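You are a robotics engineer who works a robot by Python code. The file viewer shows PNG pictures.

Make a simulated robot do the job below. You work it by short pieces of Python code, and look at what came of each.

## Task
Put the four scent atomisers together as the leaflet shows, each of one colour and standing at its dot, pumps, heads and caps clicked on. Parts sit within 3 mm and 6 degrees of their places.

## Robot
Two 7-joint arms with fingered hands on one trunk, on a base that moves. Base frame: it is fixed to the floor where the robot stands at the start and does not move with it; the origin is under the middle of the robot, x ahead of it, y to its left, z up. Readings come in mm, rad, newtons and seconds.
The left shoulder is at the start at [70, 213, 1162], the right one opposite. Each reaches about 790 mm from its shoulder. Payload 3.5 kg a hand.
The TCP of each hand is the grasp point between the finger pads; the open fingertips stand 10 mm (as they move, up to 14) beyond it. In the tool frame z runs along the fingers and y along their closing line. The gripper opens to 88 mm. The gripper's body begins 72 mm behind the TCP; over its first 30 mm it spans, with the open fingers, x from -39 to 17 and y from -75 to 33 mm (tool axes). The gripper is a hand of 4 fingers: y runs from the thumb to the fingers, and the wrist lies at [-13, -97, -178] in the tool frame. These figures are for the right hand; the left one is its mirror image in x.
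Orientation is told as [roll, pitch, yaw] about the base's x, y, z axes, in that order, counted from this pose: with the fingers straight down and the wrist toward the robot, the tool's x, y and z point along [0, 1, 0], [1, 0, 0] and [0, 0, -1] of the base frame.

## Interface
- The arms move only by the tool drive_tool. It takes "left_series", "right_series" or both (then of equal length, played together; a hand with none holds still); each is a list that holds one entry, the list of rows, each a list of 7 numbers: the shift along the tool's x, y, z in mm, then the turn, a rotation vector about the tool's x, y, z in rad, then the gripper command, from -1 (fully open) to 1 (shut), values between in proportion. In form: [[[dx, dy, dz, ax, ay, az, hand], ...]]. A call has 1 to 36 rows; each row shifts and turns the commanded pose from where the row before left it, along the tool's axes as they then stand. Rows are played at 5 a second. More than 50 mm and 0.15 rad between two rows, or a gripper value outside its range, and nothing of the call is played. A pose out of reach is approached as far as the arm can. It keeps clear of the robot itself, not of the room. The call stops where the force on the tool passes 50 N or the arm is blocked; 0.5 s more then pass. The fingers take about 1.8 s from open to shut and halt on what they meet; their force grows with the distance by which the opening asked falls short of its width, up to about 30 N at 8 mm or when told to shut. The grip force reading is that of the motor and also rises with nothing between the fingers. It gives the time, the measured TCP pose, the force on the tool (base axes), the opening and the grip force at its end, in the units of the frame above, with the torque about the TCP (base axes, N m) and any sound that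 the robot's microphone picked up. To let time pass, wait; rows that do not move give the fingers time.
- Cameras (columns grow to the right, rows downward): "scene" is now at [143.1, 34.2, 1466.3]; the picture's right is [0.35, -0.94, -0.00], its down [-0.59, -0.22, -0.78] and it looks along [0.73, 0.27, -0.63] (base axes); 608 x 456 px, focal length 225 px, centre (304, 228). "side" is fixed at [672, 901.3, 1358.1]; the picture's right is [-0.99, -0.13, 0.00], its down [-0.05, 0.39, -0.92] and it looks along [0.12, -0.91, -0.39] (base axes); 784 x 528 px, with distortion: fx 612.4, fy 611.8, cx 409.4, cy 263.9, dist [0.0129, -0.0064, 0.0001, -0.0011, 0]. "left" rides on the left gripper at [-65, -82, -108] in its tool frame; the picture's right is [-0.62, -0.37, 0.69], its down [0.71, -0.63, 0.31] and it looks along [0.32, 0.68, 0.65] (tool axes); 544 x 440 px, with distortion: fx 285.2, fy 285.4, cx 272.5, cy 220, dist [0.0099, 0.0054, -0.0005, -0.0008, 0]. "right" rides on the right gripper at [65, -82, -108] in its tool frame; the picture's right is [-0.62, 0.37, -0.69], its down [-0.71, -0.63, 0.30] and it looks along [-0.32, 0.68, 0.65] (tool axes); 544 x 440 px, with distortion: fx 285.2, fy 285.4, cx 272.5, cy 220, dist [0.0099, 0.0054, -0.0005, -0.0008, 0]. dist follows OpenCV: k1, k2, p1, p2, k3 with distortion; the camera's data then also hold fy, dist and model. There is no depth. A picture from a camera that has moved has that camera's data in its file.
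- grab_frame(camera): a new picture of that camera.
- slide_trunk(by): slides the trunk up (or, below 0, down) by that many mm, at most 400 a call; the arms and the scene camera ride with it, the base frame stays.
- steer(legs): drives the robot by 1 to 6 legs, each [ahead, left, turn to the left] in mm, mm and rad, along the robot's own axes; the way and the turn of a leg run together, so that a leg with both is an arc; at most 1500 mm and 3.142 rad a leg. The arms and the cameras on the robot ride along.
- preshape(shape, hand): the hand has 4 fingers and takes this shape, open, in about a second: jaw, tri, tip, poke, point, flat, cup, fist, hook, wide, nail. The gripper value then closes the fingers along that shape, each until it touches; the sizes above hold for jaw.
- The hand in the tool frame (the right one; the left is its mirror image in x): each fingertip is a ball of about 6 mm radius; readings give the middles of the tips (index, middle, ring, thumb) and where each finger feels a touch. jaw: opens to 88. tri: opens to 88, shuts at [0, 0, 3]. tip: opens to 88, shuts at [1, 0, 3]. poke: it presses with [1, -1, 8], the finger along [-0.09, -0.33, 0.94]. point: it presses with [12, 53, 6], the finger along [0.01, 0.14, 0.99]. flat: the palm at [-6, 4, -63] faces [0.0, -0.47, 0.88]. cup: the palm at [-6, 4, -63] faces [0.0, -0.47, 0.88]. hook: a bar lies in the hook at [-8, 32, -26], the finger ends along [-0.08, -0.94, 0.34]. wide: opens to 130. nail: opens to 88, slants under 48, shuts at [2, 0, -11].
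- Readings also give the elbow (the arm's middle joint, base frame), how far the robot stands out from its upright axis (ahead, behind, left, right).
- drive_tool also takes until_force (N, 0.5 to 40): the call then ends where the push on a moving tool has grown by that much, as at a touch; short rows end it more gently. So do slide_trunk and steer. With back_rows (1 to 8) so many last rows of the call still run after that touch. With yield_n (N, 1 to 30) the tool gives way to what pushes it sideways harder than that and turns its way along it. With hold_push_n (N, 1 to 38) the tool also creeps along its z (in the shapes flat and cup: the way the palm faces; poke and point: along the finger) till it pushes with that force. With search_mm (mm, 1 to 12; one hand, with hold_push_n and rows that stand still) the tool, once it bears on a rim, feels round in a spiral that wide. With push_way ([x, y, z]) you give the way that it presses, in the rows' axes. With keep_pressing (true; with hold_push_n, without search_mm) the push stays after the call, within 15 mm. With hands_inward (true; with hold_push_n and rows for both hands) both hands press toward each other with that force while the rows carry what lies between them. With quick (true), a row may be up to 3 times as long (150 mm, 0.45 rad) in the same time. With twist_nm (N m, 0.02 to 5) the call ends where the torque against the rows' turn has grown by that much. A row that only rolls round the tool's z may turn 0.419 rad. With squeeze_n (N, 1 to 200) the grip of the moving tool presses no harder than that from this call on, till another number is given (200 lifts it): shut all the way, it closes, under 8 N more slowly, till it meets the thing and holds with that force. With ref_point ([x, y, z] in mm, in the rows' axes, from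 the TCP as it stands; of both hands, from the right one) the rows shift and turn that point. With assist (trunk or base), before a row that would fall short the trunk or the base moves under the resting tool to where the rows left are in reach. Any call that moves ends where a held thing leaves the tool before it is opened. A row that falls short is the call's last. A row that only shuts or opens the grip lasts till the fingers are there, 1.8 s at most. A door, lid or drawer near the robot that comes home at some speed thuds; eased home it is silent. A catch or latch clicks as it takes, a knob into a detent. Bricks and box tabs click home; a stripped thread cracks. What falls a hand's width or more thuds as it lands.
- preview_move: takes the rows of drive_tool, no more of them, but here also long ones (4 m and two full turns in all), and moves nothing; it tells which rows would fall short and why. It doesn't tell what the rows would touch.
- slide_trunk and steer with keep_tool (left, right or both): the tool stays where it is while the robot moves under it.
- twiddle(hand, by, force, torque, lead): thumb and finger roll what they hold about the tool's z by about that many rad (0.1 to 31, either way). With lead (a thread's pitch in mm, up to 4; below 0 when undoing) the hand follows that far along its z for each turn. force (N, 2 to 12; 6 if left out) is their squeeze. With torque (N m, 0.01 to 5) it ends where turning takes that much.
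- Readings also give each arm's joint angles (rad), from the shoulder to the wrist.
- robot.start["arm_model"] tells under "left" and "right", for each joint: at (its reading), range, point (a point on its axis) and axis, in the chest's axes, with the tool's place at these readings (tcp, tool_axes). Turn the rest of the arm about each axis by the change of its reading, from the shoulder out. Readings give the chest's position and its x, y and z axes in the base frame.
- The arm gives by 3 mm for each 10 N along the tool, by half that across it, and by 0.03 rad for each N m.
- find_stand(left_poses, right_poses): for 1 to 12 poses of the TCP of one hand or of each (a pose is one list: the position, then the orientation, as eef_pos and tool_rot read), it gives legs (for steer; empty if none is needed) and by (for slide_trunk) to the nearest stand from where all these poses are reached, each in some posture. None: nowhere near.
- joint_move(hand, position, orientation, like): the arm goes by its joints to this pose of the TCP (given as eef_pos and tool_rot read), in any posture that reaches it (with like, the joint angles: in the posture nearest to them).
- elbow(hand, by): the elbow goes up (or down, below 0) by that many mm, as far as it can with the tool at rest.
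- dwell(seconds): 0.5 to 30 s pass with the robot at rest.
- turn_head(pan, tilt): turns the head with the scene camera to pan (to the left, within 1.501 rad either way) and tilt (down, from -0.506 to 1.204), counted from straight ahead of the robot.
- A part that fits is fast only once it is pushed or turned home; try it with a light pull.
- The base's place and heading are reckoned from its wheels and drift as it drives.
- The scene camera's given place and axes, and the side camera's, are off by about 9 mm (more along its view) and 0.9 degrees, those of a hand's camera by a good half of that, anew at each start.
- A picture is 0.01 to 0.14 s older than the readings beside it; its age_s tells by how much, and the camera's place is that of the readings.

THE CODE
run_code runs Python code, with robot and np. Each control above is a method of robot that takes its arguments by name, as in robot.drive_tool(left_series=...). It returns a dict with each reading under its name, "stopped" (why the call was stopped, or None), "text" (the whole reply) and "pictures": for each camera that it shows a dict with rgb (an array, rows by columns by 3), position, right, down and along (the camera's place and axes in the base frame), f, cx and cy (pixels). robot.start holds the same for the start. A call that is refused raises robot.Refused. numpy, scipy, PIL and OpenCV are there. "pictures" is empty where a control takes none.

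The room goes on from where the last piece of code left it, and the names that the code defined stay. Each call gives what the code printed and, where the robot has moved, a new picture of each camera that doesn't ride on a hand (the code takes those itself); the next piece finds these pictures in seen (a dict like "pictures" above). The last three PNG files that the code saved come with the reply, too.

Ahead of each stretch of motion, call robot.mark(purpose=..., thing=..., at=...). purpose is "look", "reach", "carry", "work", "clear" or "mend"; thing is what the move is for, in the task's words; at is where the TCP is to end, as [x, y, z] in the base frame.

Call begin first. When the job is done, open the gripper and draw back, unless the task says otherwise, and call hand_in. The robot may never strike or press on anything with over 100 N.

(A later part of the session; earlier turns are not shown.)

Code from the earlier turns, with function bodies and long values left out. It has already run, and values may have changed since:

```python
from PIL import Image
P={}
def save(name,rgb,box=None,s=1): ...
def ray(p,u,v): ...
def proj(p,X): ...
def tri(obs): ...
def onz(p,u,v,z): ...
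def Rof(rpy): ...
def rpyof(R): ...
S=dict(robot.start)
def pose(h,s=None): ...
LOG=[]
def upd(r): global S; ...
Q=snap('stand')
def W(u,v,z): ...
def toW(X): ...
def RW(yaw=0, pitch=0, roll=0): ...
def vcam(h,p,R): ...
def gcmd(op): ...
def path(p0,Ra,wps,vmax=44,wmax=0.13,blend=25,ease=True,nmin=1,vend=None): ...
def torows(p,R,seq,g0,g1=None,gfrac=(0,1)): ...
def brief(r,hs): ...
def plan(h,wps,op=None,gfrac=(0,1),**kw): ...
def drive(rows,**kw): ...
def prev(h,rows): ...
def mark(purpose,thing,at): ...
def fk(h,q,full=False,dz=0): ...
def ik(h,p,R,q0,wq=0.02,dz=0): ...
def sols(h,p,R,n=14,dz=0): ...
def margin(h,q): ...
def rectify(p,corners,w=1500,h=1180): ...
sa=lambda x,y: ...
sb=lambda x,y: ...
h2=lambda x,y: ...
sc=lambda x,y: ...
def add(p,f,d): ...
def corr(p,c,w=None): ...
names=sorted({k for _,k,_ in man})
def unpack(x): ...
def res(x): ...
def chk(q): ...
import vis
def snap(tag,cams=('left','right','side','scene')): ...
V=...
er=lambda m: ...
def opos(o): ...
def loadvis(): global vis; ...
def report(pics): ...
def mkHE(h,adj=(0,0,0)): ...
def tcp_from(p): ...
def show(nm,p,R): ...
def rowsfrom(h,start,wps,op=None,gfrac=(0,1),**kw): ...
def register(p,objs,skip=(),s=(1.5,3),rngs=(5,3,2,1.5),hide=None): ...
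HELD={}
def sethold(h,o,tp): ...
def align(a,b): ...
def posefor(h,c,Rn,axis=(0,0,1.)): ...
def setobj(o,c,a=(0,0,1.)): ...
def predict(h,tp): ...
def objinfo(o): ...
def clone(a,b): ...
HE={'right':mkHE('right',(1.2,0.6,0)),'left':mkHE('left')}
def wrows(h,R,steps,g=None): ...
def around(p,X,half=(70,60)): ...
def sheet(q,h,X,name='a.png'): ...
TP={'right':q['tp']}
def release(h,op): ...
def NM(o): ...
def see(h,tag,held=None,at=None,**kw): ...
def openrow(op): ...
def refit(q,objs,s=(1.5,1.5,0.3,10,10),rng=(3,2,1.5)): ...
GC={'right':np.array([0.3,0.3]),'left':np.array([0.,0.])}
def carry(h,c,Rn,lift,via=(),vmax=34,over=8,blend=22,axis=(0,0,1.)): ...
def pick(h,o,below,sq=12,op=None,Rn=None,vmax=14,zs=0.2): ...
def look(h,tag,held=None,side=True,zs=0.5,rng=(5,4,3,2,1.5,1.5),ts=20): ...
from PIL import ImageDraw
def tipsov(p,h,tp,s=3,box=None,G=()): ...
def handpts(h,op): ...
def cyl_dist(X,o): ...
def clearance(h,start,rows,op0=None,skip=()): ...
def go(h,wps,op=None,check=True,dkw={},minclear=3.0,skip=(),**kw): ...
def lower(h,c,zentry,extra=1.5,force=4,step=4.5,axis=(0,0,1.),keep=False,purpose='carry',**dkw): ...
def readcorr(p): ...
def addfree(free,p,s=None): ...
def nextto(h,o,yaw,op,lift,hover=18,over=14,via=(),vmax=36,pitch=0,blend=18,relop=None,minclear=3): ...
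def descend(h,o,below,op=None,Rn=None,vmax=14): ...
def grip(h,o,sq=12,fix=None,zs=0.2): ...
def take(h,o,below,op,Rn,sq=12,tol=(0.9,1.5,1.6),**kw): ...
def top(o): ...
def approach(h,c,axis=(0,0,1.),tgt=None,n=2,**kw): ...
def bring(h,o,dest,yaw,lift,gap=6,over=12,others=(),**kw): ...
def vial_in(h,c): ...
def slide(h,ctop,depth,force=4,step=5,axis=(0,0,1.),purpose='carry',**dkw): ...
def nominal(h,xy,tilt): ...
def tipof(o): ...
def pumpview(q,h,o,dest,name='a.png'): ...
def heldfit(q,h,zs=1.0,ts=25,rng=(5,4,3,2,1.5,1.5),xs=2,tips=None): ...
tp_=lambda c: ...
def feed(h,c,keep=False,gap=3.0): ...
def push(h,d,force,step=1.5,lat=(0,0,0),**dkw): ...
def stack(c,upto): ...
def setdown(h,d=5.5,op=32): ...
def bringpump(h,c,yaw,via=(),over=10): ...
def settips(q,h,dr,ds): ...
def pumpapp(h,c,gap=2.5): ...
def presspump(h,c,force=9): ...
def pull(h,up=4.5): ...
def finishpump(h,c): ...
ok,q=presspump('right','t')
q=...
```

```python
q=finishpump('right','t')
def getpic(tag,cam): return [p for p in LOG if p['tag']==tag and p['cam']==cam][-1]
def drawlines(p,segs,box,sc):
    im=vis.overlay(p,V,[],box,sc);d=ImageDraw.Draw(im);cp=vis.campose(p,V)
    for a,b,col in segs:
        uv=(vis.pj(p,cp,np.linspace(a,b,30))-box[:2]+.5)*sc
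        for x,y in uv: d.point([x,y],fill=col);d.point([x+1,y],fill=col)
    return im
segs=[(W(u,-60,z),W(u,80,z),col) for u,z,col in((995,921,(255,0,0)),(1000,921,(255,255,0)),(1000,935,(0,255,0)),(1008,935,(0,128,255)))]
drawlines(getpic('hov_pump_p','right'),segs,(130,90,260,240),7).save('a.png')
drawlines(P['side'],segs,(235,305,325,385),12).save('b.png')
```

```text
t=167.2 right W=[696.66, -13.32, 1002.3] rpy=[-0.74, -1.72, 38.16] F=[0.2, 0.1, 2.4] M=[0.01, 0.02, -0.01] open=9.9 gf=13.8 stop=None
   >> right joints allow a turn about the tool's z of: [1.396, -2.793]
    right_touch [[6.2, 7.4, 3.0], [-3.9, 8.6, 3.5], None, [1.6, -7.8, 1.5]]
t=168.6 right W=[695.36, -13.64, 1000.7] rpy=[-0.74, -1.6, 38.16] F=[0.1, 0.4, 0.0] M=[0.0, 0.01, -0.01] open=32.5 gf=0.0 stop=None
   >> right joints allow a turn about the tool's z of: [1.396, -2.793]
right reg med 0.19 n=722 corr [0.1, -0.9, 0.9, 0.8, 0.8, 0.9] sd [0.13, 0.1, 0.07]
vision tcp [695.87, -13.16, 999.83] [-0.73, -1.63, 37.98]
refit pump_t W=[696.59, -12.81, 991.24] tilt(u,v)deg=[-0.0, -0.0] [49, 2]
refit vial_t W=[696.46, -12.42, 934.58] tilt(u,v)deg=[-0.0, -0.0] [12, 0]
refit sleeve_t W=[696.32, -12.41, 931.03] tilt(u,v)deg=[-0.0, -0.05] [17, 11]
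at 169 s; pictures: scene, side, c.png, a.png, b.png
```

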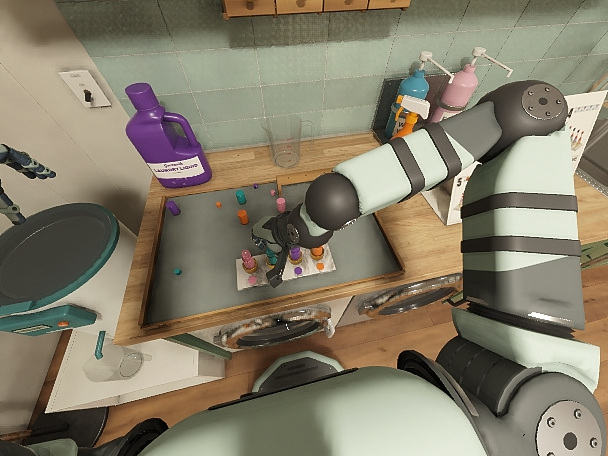

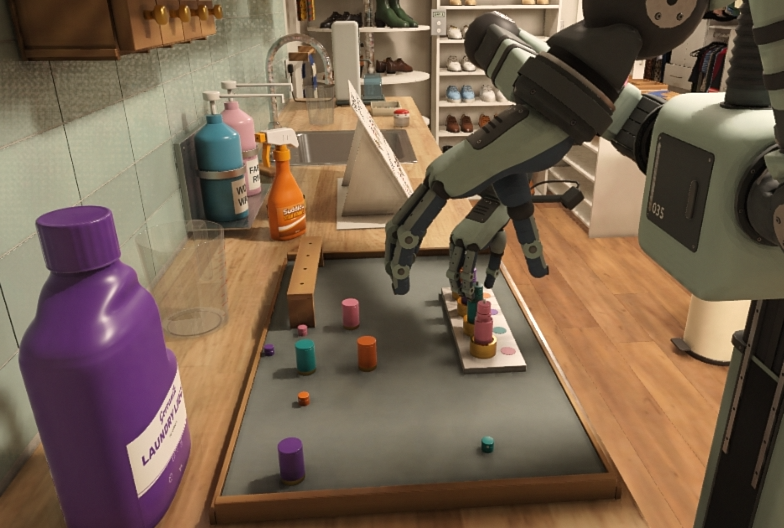

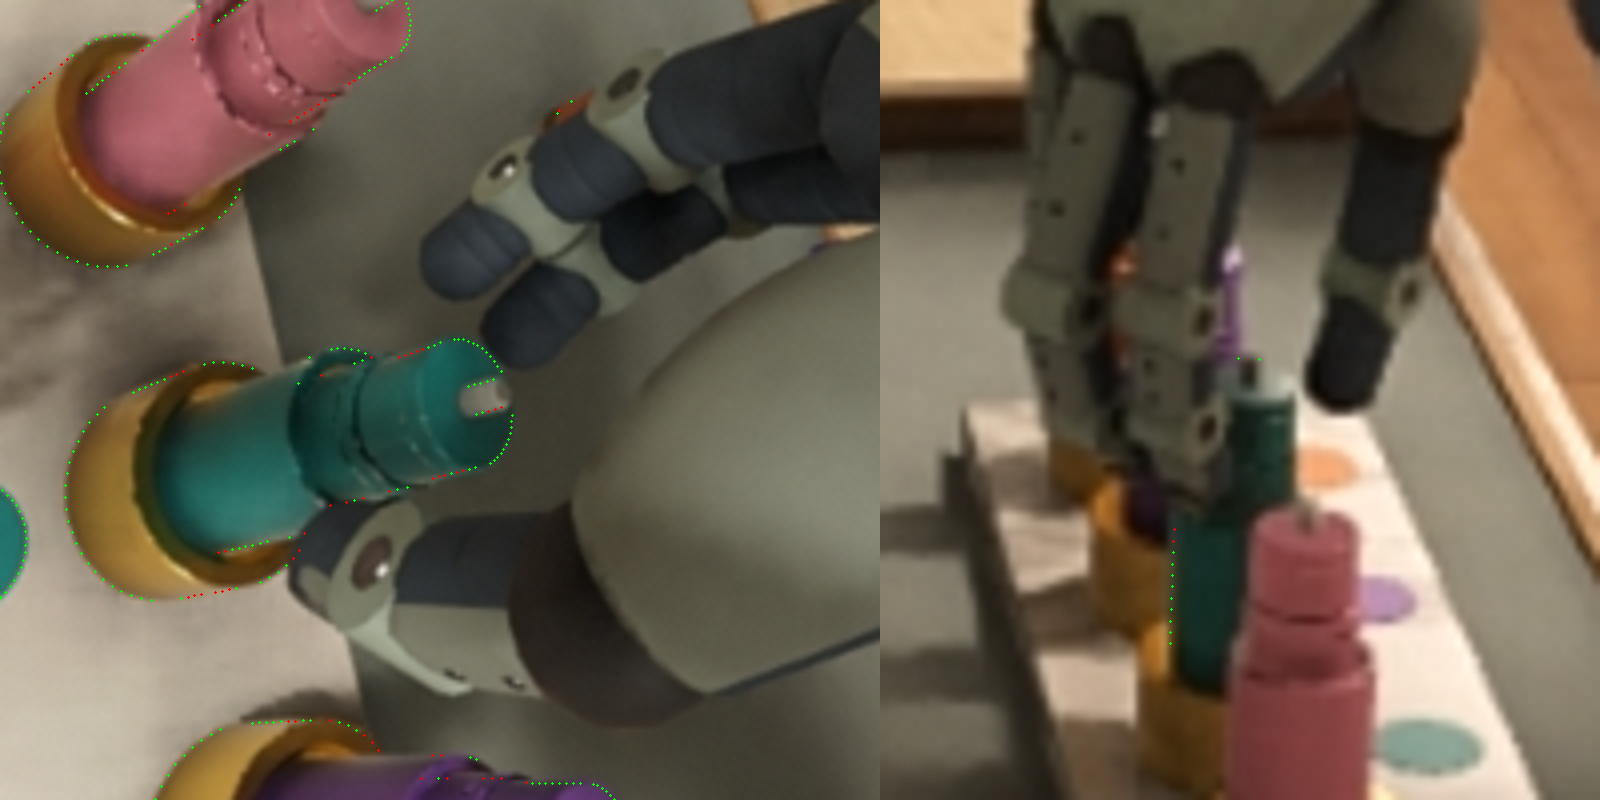

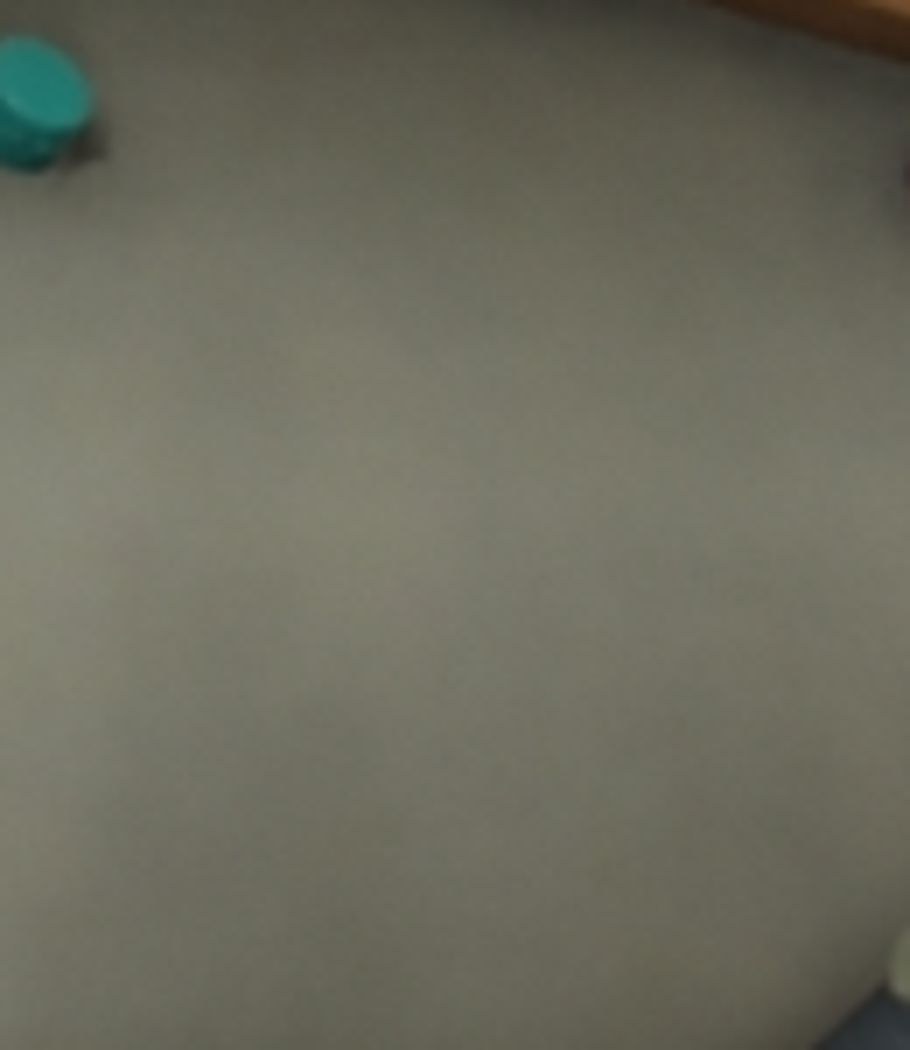

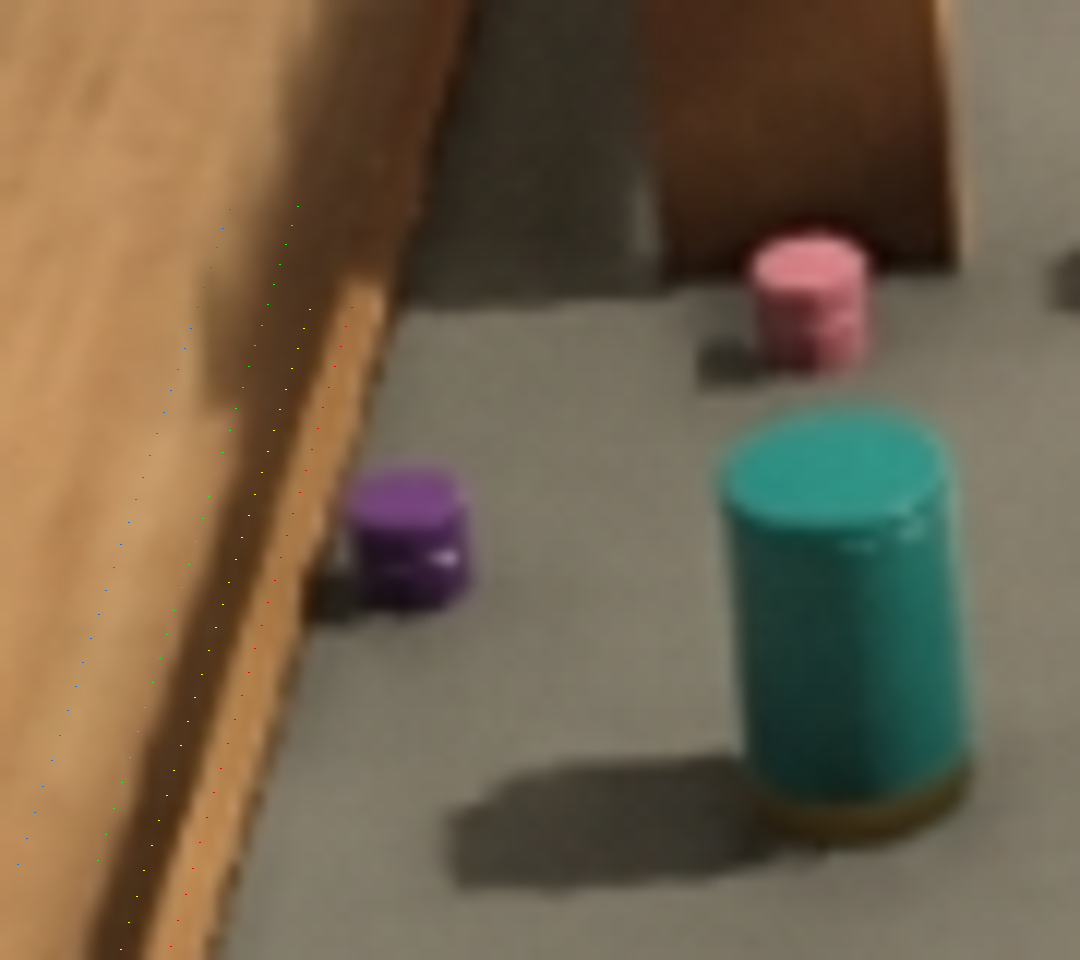

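```python
def getpic(tag,cam,i=0): return [p for p in LOG if p['tag']==tag and p['cam']==cam][i]
def drawlines(p,segs,box,sc):
    im=vis.overlay(p,V,[],box,sc);d=ImageDraw.Draw(im);cp=vis.campose(p,V)
    for a,b,col in segs:
        uv=(vis.pj(p,cp,np.linspace(a,b,40))-box[:2]+.5)*sc
        for x,y in uv: d.ellipse([x-1,y-1,x+1,y+1],fill=col)
    return im
segs=[(W(u,-60,z),W(u,120,z),col) for u,z,col in((990,921,(255,0,0)),(990,931,(255,255,0)),(995,931,(0,255,0)))]
drawlines(getpic('hov_pump_p','right'),segs,(130,90,260,240),7).save('a.png')
drawlines(Q['right'],segs,(60,100,180,230),8).save('b.png')
segs2=[(W(u,240,z),W(u,290,z),col) for u,z,col in((990,921,(255,0,0)),(990,931,(255,255,0)),(995,931,(0,255,0)))]
drawlines(P['side'],segs+segs2,(200,440,300,528),10).save('c.png')
```

```text
at 169 s; pictures: a.png, b.png, c.png
```

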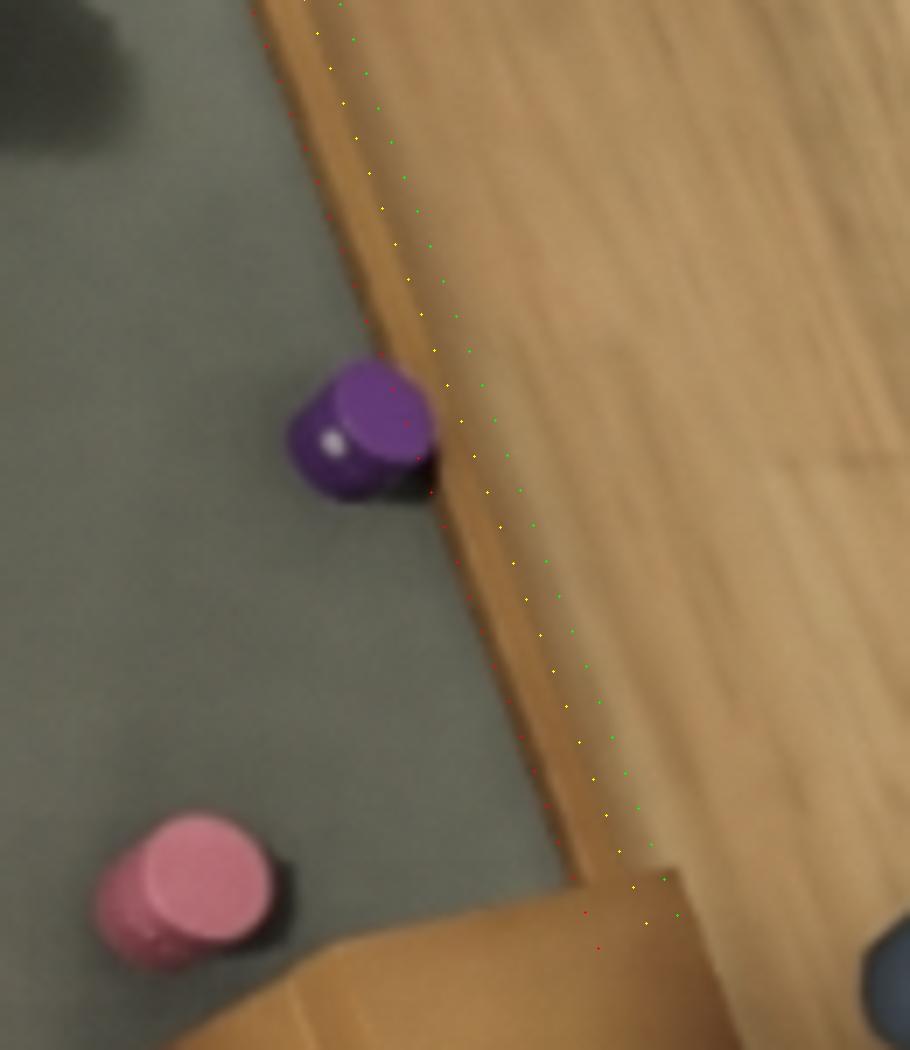

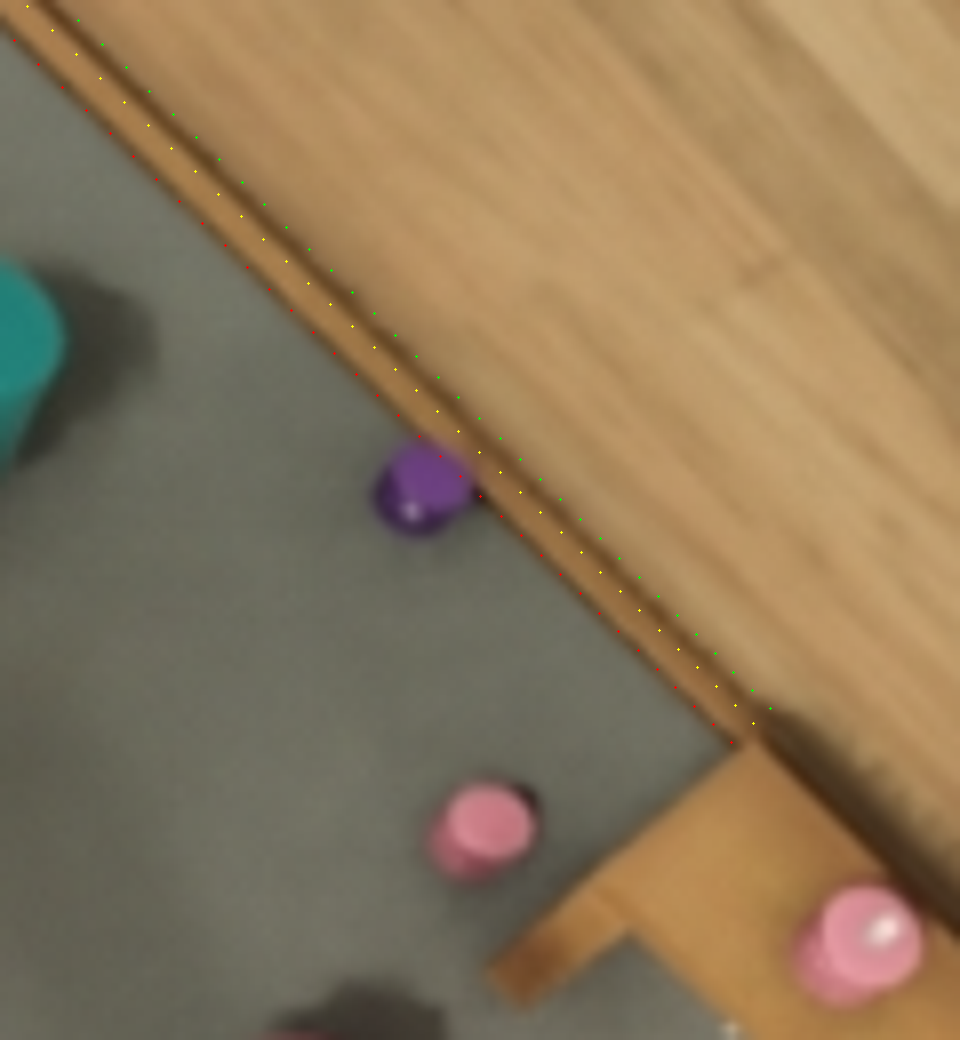

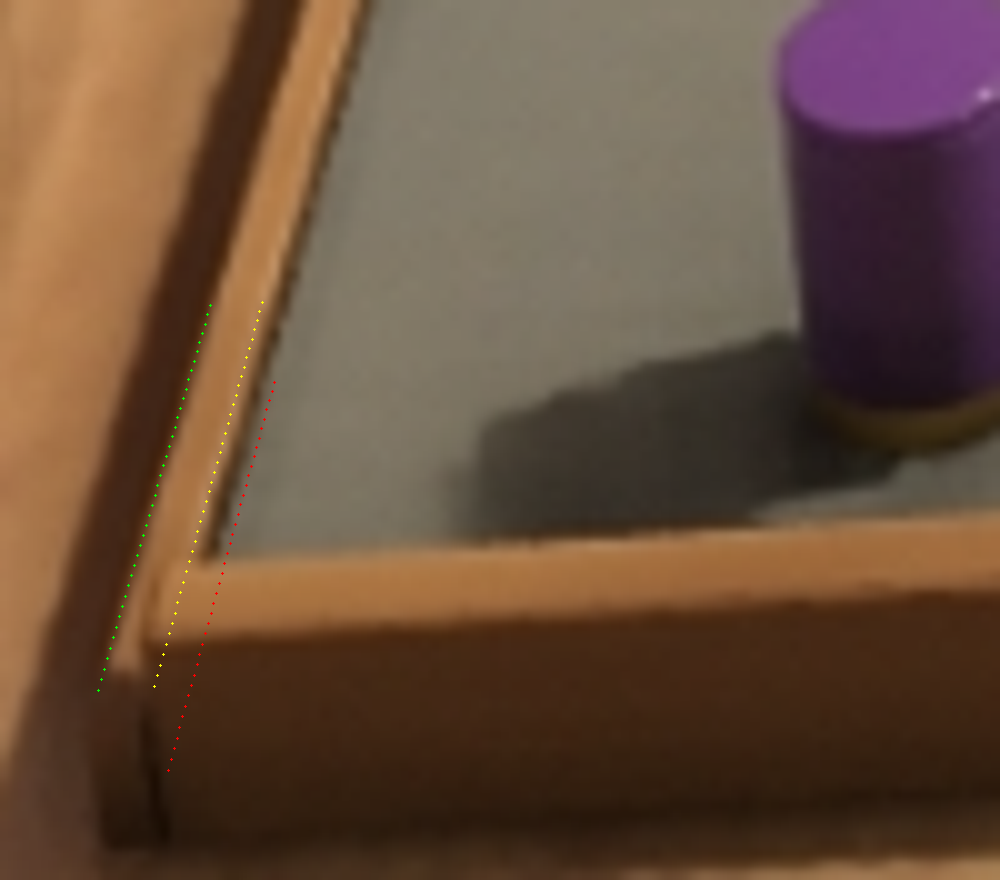

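```python
for c in 'outp':
    setobj('sleeve_'+c,np.r_[opos('sleeve_'+c)[:2],V['zplate']]);setobj('vial_'+c,np.r_[opos('vial_'+c)[:2],934.7]);setobj('pump_'+c,np.r_[opos('pump_'+c)[:2],991.5])
GC['left']=np.array([-0.2,-0.4]);HE['left']=mkHE('left');HELD['left']=None
tl=top('head_t')+[0,0,22];tr=W(770,-320,1075);p0=TP['right'][0]
RL=RW(-45)
pl,Rl=pose('left');TP['left']=(pl+W(0.35,0.5,-1.0),Rl)
rl=rowsfrom('left',TP['left'],[(tl+[0,0,45],RL),(tl,None)],op=30,vmax=36,blend=30,gfrac=(0.0,0.8))
rr=rowsfrom('right',TP['right'],[(p0+[0,0,42],None),(tr,RW(55))],vmax=42,blend=20,nmin=len(rl))
rl=rowsfrom('left',TP['left'],[(tl+[0,0,45],RL),(tl,None)],op=30,vmax=36,blend=30,gfrac=(0.0,0.8),nmin=len(rr))
print(len(rl),len(rr),clearance('right',TP['right'],rr)[:3],clearance('left',TP['left'],rl)[:3])
r=robot.preview_move(left_series=[rl],right_series=[rr]);print(r['text'])
if 'short' not in r['text']:
    mark('reach','teal head',tl)
    upd(robot.preshape(shape='tri',hand='left'))
    drive({'left':rl,'right':rr});TP['right']=(tr,RW(55));TP['left']=(tl,RL)
    q=see('left','hov_head_t');show('target',tl,RL);chk(q)
    tipsov(q['left'],'left',TP['left'],3,(64,0,544,440),q['G']).save('a.png')
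    tipsov(q['side'],'left',TP['left'],8,(430,370,550,480),[]).save('b.png');print(S['left_fingertips'])
```

```text
11 11 [(7.7, 'pump_t', 1), (9.9, 'vial_t', 1), (16.2, 'sleeve_t', 1)] [(17.6, 'head_t', 11)]
every row is in reach
left fingertips at the last pose, as now bent (base frame): [[697.0, 344.0, 954.0], [705.0, 355.0, 953.0], [713.0, 367.0, 956.0], [616.0, 401.0, 955.0]]
right fingertips at the last pose, as now bent (base frame): [[823.0, -121.0, 1073.0], [836.0, -126.0, 1073.0], [838.0, -157.0, 1123.0], [812.0, -165.0, 1074.0]]
t=173.0 left W=[725.96, 219.55, 955.5] rpy=[-0.29, 0.11, -45.03] F=[-0.2, -0.6, 0.0] M=[-0.02, -0.02, 0.02] open=31.4 gf=0.1 stop=None
t=173.0 right W=[770.37, -320.79, 1076.2] rpy=[-0.06, -0.17, 54.83] F=[0.5, 1.3, -0.7] M=[0.0, 0.02, -0.01] open=33.2 gf=0.0 stop=None
   >> left joints allow a turn about the tool's z of: [2.443, -0.524] | right joints allow a turn about the tool's z of: [5.061, -0.698]
left reg med 0.14 n=297 corr [-0.3, 2.0, -0.0, 0.3, -2.6, 0.2] sd [0.19, 0.27, 0.27]
vision tcp [725.41, 221.37, 956.74] [-0.09, 0.12, -45.15]
target [725.12, 220.52, 954.3] [0.0, 0.0, -45.0]
left [-65.93, -82.63, -109.41] [0.16, -1.26, -3.54] [ 555.2  362.8 1065.4] [659.8 374.  955.5]
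[[-7.2, 19.9, 3.5], [8.1, 21.2, 3.0], [21.2, -6.3, -47.3], [-0.1, -22.3, 1.5]]
at 173 s; pictures: scene, side, a.png, b.png
```

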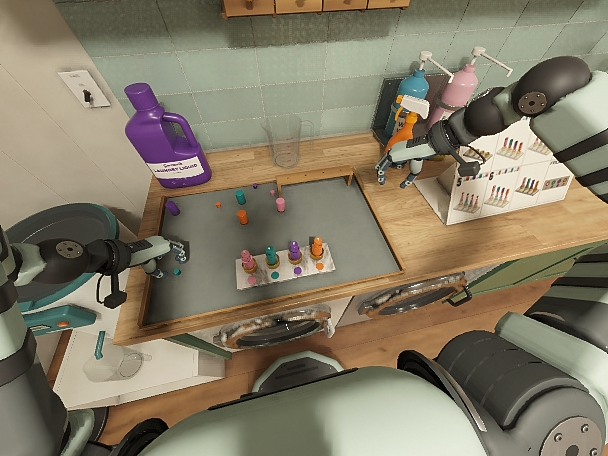

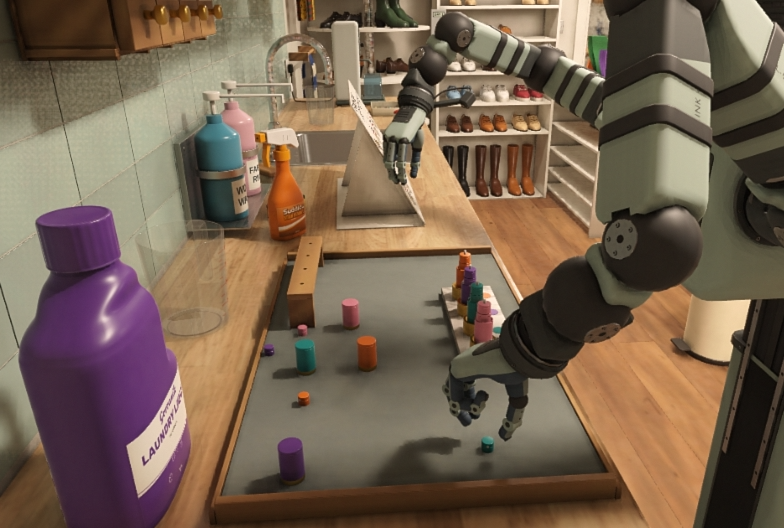

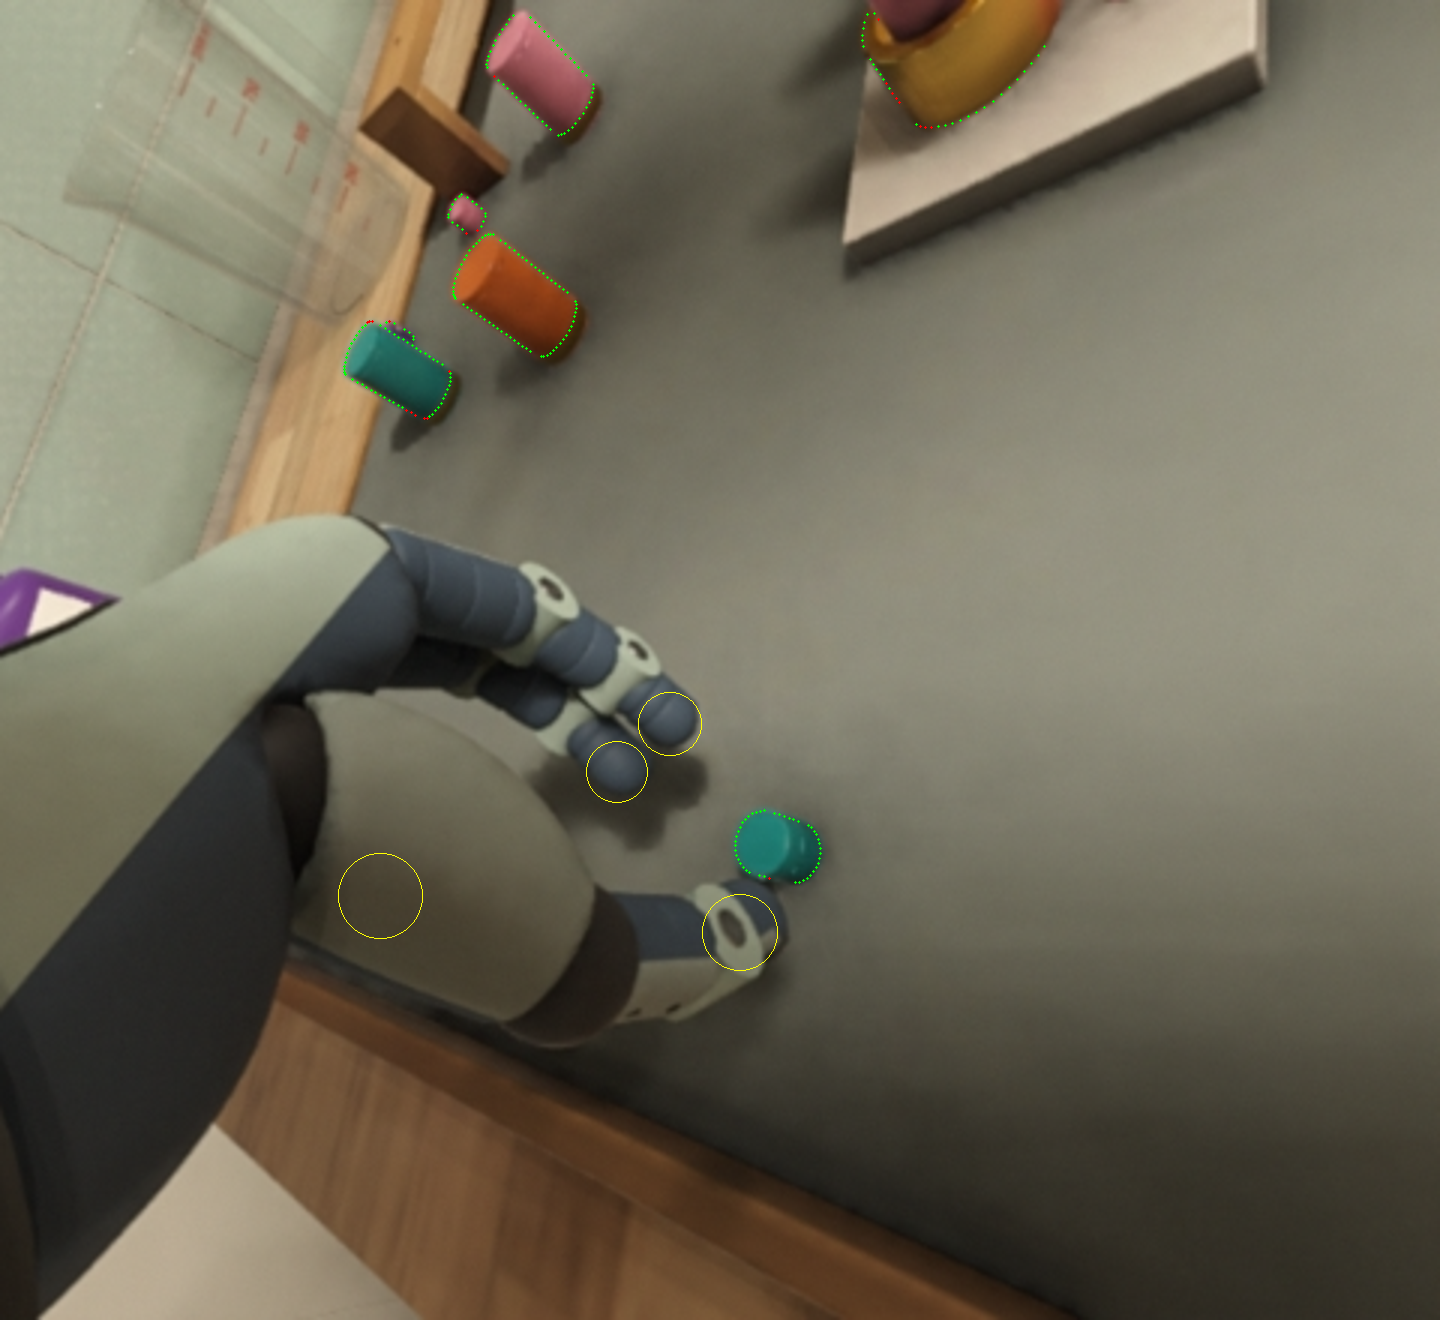

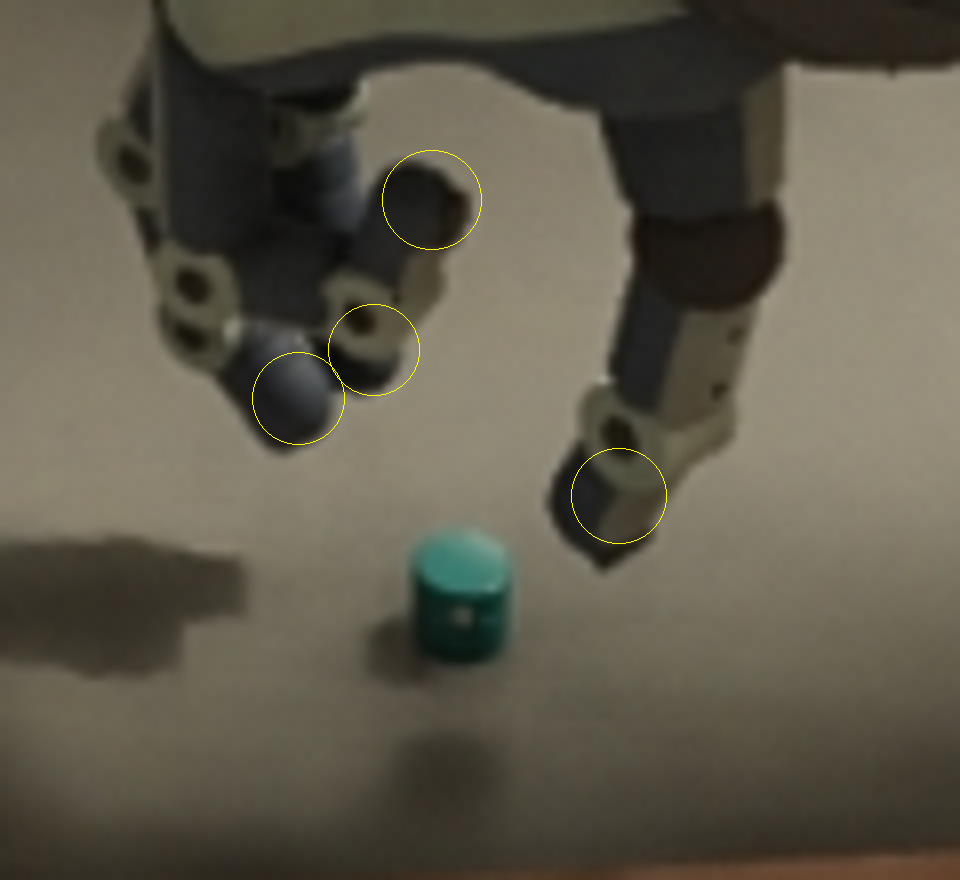

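```python
import inspect
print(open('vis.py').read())
for n in names: print(objinfo(n))
print({k:round(v,2) for k,v in V.items() if isinstance(k,str)})
```

```text
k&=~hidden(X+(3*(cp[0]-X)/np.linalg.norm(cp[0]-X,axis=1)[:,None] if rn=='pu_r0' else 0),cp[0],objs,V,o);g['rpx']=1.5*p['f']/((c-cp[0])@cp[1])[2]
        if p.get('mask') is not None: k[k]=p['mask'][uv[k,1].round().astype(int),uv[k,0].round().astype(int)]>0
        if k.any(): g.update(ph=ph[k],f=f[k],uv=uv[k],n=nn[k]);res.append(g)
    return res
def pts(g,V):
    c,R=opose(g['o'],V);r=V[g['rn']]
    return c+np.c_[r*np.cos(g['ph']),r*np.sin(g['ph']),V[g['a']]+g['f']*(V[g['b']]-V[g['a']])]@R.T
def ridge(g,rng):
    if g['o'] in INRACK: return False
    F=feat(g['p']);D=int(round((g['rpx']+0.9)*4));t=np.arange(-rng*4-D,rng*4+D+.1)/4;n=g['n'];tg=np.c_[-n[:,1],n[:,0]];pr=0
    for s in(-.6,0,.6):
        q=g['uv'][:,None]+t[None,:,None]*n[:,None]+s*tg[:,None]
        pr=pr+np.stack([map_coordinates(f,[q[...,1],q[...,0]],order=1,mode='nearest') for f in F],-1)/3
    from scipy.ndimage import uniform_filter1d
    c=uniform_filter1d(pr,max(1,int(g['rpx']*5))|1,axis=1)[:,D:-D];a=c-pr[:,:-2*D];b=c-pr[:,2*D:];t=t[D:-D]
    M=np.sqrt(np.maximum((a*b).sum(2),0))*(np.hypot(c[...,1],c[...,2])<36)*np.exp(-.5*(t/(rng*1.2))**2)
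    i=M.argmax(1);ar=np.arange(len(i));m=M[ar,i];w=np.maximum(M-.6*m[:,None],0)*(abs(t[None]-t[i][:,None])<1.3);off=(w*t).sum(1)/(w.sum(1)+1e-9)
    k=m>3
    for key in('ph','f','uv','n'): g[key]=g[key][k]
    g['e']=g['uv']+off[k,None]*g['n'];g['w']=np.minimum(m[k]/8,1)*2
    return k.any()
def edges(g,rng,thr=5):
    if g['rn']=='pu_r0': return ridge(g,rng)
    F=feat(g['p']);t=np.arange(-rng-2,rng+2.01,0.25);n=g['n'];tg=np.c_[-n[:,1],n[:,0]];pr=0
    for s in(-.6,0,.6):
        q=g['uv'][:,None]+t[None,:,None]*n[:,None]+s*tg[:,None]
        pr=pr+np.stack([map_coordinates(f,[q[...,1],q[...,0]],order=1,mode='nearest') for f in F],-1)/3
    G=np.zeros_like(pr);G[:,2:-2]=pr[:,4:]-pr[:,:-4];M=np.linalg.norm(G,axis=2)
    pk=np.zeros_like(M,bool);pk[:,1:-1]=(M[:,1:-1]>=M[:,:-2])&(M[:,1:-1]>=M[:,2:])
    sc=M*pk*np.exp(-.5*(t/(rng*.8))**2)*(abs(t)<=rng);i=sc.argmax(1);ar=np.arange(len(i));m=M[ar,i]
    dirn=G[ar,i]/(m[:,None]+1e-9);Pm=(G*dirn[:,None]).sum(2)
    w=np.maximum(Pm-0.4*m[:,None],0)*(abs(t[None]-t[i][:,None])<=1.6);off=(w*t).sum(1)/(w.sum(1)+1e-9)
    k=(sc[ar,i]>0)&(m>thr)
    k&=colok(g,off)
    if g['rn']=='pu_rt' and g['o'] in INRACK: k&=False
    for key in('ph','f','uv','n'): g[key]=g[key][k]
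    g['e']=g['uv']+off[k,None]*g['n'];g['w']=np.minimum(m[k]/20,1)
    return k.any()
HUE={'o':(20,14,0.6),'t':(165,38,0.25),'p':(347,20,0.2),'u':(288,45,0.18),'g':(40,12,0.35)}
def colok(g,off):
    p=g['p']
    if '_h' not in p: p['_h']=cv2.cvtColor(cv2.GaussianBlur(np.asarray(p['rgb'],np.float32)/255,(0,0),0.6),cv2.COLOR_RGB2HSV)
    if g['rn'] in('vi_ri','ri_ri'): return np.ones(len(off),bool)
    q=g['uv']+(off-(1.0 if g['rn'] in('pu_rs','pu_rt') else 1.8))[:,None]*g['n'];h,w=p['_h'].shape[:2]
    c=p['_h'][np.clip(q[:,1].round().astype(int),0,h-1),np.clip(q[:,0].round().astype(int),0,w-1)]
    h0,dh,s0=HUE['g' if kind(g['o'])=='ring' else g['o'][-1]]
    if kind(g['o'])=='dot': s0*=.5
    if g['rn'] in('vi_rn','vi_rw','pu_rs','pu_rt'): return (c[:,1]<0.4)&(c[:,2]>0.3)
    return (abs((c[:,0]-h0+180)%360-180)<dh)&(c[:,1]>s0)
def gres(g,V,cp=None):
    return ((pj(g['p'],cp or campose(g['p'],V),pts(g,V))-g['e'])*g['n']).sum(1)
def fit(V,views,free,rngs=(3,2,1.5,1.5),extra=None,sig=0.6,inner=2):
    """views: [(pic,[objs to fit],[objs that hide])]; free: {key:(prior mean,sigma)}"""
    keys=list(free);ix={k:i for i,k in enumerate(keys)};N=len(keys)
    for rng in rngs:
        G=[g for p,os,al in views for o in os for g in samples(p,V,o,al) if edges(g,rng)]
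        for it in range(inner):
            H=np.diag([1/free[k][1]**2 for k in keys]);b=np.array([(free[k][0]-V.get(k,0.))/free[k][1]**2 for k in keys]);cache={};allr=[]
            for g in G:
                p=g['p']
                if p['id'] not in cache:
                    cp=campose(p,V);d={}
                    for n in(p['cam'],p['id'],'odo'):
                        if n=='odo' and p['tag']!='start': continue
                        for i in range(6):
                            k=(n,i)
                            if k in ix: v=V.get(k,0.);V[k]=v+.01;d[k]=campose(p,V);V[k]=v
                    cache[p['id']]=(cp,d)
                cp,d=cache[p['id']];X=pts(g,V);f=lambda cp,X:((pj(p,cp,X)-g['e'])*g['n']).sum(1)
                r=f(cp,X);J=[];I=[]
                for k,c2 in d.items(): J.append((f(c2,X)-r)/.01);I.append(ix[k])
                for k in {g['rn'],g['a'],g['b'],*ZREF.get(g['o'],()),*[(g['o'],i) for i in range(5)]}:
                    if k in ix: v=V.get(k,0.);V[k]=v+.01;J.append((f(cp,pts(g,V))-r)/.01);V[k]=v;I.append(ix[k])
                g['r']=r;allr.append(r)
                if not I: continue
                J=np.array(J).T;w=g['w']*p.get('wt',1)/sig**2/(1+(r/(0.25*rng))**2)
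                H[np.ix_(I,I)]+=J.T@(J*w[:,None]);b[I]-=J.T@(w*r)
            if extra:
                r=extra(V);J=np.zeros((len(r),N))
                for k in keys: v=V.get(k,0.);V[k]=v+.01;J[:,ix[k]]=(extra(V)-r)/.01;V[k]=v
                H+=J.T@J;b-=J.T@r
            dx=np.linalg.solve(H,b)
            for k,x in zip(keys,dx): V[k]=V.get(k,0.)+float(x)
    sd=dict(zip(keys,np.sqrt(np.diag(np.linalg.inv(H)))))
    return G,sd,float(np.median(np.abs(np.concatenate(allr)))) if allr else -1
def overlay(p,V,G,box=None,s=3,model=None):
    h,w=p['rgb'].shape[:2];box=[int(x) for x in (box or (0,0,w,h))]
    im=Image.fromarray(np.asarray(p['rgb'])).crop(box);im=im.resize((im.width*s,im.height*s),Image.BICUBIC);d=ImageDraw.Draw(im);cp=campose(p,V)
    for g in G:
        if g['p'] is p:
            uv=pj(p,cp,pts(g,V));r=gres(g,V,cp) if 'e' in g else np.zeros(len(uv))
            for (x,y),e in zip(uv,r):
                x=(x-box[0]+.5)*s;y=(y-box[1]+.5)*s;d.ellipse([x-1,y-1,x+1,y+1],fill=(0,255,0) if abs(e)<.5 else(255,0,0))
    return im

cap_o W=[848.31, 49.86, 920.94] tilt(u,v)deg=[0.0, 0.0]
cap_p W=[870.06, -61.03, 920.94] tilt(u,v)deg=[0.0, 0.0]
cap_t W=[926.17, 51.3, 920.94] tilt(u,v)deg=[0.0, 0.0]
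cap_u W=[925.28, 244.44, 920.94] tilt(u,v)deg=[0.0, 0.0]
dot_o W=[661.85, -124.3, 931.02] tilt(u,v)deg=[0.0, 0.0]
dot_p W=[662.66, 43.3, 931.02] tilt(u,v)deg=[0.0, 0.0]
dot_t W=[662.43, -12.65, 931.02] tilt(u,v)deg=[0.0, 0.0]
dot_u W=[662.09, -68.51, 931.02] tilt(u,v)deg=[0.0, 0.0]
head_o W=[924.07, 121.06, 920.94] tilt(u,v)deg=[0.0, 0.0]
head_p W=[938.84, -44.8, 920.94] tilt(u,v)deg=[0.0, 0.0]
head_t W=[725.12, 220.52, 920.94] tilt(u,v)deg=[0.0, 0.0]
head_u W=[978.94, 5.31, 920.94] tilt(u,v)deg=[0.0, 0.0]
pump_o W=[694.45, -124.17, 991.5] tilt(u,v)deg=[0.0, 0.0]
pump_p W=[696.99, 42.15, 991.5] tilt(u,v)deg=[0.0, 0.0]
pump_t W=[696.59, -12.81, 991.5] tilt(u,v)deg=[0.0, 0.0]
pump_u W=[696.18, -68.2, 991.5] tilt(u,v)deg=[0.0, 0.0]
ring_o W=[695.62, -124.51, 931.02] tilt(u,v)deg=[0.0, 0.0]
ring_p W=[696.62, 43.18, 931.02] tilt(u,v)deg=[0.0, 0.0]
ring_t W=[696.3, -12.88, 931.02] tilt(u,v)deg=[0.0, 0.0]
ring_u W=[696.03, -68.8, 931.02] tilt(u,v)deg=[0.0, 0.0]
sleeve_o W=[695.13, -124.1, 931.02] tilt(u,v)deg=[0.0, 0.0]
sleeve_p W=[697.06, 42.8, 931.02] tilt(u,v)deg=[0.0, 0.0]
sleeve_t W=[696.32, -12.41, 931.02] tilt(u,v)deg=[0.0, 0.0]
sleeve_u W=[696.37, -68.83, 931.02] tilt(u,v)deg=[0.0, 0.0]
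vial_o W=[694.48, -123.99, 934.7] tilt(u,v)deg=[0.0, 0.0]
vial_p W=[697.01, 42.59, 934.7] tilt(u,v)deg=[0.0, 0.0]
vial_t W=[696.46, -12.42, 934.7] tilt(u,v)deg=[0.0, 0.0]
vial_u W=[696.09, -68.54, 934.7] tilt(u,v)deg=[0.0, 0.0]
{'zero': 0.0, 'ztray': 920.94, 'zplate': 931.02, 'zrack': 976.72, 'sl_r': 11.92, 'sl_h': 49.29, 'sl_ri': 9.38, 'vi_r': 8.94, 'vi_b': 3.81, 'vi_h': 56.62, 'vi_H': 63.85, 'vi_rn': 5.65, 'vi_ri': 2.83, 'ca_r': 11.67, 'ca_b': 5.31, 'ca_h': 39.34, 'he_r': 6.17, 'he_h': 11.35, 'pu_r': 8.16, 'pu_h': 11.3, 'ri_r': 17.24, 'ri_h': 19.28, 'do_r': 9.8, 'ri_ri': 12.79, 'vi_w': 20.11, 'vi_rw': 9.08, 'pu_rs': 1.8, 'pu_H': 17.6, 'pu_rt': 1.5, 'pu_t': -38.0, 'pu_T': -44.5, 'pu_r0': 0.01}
at 173 s; pictures: none, as the robot has not moved
```

```python
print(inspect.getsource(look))
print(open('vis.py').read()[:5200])
qq=snap('chk0')
for c in ('left','side','scene'):
    im=Image.fromarray(np.asarray(qq[c]['rgb']));im.resize((im.width*2,im.height*2),Image.BICUBIC).save({'left':'a.png','side':'b.png','scene':'c.png'}[c])
```

```text
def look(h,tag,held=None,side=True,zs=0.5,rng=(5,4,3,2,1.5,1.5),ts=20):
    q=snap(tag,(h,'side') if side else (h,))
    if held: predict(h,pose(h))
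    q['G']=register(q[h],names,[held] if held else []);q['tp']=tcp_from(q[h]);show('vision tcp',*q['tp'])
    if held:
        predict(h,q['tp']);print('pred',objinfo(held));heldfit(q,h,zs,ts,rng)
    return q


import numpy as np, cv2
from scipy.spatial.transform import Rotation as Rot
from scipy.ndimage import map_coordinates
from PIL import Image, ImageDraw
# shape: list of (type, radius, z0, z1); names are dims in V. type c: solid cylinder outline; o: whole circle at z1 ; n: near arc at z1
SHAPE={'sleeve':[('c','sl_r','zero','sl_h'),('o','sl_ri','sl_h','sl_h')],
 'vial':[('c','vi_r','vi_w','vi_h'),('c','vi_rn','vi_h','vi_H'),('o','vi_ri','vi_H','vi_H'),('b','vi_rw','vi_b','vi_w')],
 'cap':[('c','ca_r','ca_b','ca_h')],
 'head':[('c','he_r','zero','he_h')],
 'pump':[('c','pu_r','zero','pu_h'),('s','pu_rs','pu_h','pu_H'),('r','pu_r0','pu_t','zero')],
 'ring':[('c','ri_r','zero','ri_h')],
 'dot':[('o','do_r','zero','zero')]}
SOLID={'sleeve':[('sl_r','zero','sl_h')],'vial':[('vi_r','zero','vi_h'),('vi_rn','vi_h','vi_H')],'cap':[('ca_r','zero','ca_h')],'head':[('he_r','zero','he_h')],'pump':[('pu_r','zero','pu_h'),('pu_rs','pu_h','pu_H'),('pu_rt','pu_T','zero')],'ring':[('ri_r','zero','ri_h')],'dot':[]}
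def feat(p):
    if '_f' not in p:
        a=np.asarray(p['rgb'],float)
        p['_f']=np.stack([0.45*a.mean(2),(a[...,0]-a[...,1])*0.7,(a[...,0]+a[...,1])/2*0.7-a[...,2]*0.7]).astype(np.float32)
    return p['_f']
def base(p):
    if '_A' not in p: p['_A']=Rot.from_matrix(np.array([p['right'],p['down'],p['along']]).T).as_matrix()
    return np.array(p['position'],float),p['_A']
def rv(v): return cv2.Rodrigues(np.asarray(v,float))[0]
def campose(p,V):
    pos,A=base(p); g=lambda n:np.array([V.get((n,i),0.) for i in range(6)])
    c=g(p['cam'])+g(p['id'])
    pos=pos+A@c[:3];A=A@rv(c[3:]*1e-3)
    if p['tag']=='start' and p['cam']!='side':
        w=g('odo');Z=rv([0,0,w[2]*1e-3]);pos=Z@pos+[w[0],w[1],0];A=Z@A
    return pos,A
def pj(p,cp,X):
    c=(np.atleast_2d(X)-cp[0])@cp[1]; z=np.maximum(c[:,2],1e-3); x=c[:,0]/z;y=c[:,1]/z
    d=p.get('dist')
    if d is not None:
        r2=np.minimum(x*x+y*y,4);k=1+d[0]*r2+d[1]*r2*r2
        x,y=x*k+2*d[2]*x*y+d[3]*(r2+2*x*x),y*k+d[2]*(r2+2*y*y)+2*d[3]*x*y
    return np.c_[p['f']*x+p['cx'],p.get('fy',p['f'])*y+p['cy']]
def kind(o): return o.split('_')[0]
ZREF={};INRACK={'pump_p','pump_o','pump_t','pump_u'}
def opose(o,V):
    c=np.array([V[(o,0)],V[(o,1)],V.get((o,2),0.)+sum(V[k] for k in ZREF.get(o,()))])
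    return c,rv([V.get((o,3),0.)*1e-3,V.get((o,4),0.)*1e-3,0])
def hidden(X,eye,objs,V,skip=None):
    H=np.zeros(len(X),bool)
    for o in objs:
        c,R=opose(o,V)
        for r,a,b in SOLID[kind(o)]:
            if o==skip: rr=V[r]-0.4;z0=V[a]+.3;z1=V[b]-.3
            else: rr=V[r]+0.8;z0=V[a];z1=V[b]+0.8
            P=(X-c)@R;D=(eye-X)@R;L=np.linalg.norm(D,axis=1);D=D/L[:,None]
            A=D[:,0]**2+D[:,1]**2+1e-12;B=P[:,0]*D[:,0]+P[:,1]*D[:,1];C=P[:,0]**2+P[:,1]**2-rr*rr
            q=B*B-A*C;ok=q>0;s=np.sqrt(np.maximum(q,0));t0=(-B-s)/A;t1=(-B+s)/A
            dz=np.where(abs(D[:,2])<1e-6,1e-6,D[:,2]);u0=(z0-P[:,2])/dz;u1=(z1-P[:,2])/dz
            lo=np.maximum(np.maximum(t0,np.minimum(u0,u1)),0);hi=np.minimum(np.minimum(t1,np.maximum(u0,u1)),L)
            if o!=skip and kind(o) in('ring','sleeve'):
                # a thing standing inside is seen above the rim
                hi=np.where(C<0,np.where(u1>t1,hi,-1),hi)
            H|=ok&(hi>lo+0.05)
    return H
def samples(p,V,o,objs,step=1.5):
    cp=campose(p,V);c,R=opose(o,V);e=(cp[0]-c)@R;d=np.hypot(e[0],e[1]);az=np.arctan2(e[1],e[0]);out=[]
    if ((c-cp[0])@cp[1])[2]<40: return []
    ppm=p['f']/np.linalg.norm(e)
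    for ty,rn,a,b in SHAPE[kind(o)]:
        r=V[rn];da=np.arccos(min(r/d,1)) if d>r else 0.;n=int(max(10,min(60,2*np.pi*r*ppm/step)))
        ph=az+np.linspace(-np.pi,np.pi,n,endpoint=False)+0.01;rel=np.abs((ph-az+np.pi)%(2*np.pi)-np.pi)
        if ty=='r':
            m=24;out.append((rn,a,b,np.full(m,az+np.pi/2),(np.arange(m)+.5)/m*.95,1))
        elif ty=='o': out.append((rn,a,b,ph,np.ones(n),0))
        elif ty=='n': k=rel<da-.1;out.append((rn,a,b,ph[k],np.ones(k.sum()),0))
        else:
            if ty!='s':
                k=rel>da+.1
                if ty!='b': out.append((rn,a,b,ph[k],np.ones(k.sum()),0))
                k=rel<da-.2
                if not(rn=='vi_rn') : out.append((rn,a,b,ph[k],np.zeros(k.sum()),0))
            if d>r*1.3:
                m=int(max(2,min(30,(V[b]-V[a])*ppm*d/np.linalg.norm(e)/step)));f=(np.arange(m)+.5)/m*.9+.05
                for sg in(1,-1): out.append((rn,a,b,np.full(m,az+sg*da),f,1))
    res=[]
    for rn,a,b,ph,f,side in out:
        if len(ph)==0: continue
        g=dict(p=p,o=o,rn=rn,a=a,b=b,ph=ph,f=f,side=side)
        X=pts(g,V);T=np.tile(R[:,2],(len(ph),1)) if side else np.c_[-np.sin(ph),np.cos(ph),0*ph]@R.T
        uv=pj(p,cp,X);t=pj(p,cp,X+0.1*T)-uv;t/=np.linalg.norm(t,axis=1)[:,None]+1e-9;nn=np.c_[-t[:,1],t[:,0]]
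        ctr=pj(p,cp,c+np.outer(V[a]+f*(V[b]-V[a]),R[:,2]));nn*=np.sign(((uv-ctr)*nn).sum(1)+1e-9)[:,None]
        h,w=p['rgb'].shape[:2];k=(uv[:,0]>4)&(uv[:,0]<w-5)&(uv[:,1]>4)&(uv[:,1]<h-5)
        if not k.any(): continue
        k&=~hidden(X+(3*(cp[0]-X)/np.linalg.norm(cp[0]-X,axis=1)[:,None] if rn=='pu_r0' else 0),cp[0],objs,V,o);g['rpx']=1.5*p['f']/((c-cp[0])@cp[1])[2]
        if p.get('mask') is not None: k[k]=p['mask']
at 173 s; pictures: a.png, b.png, c.png
```

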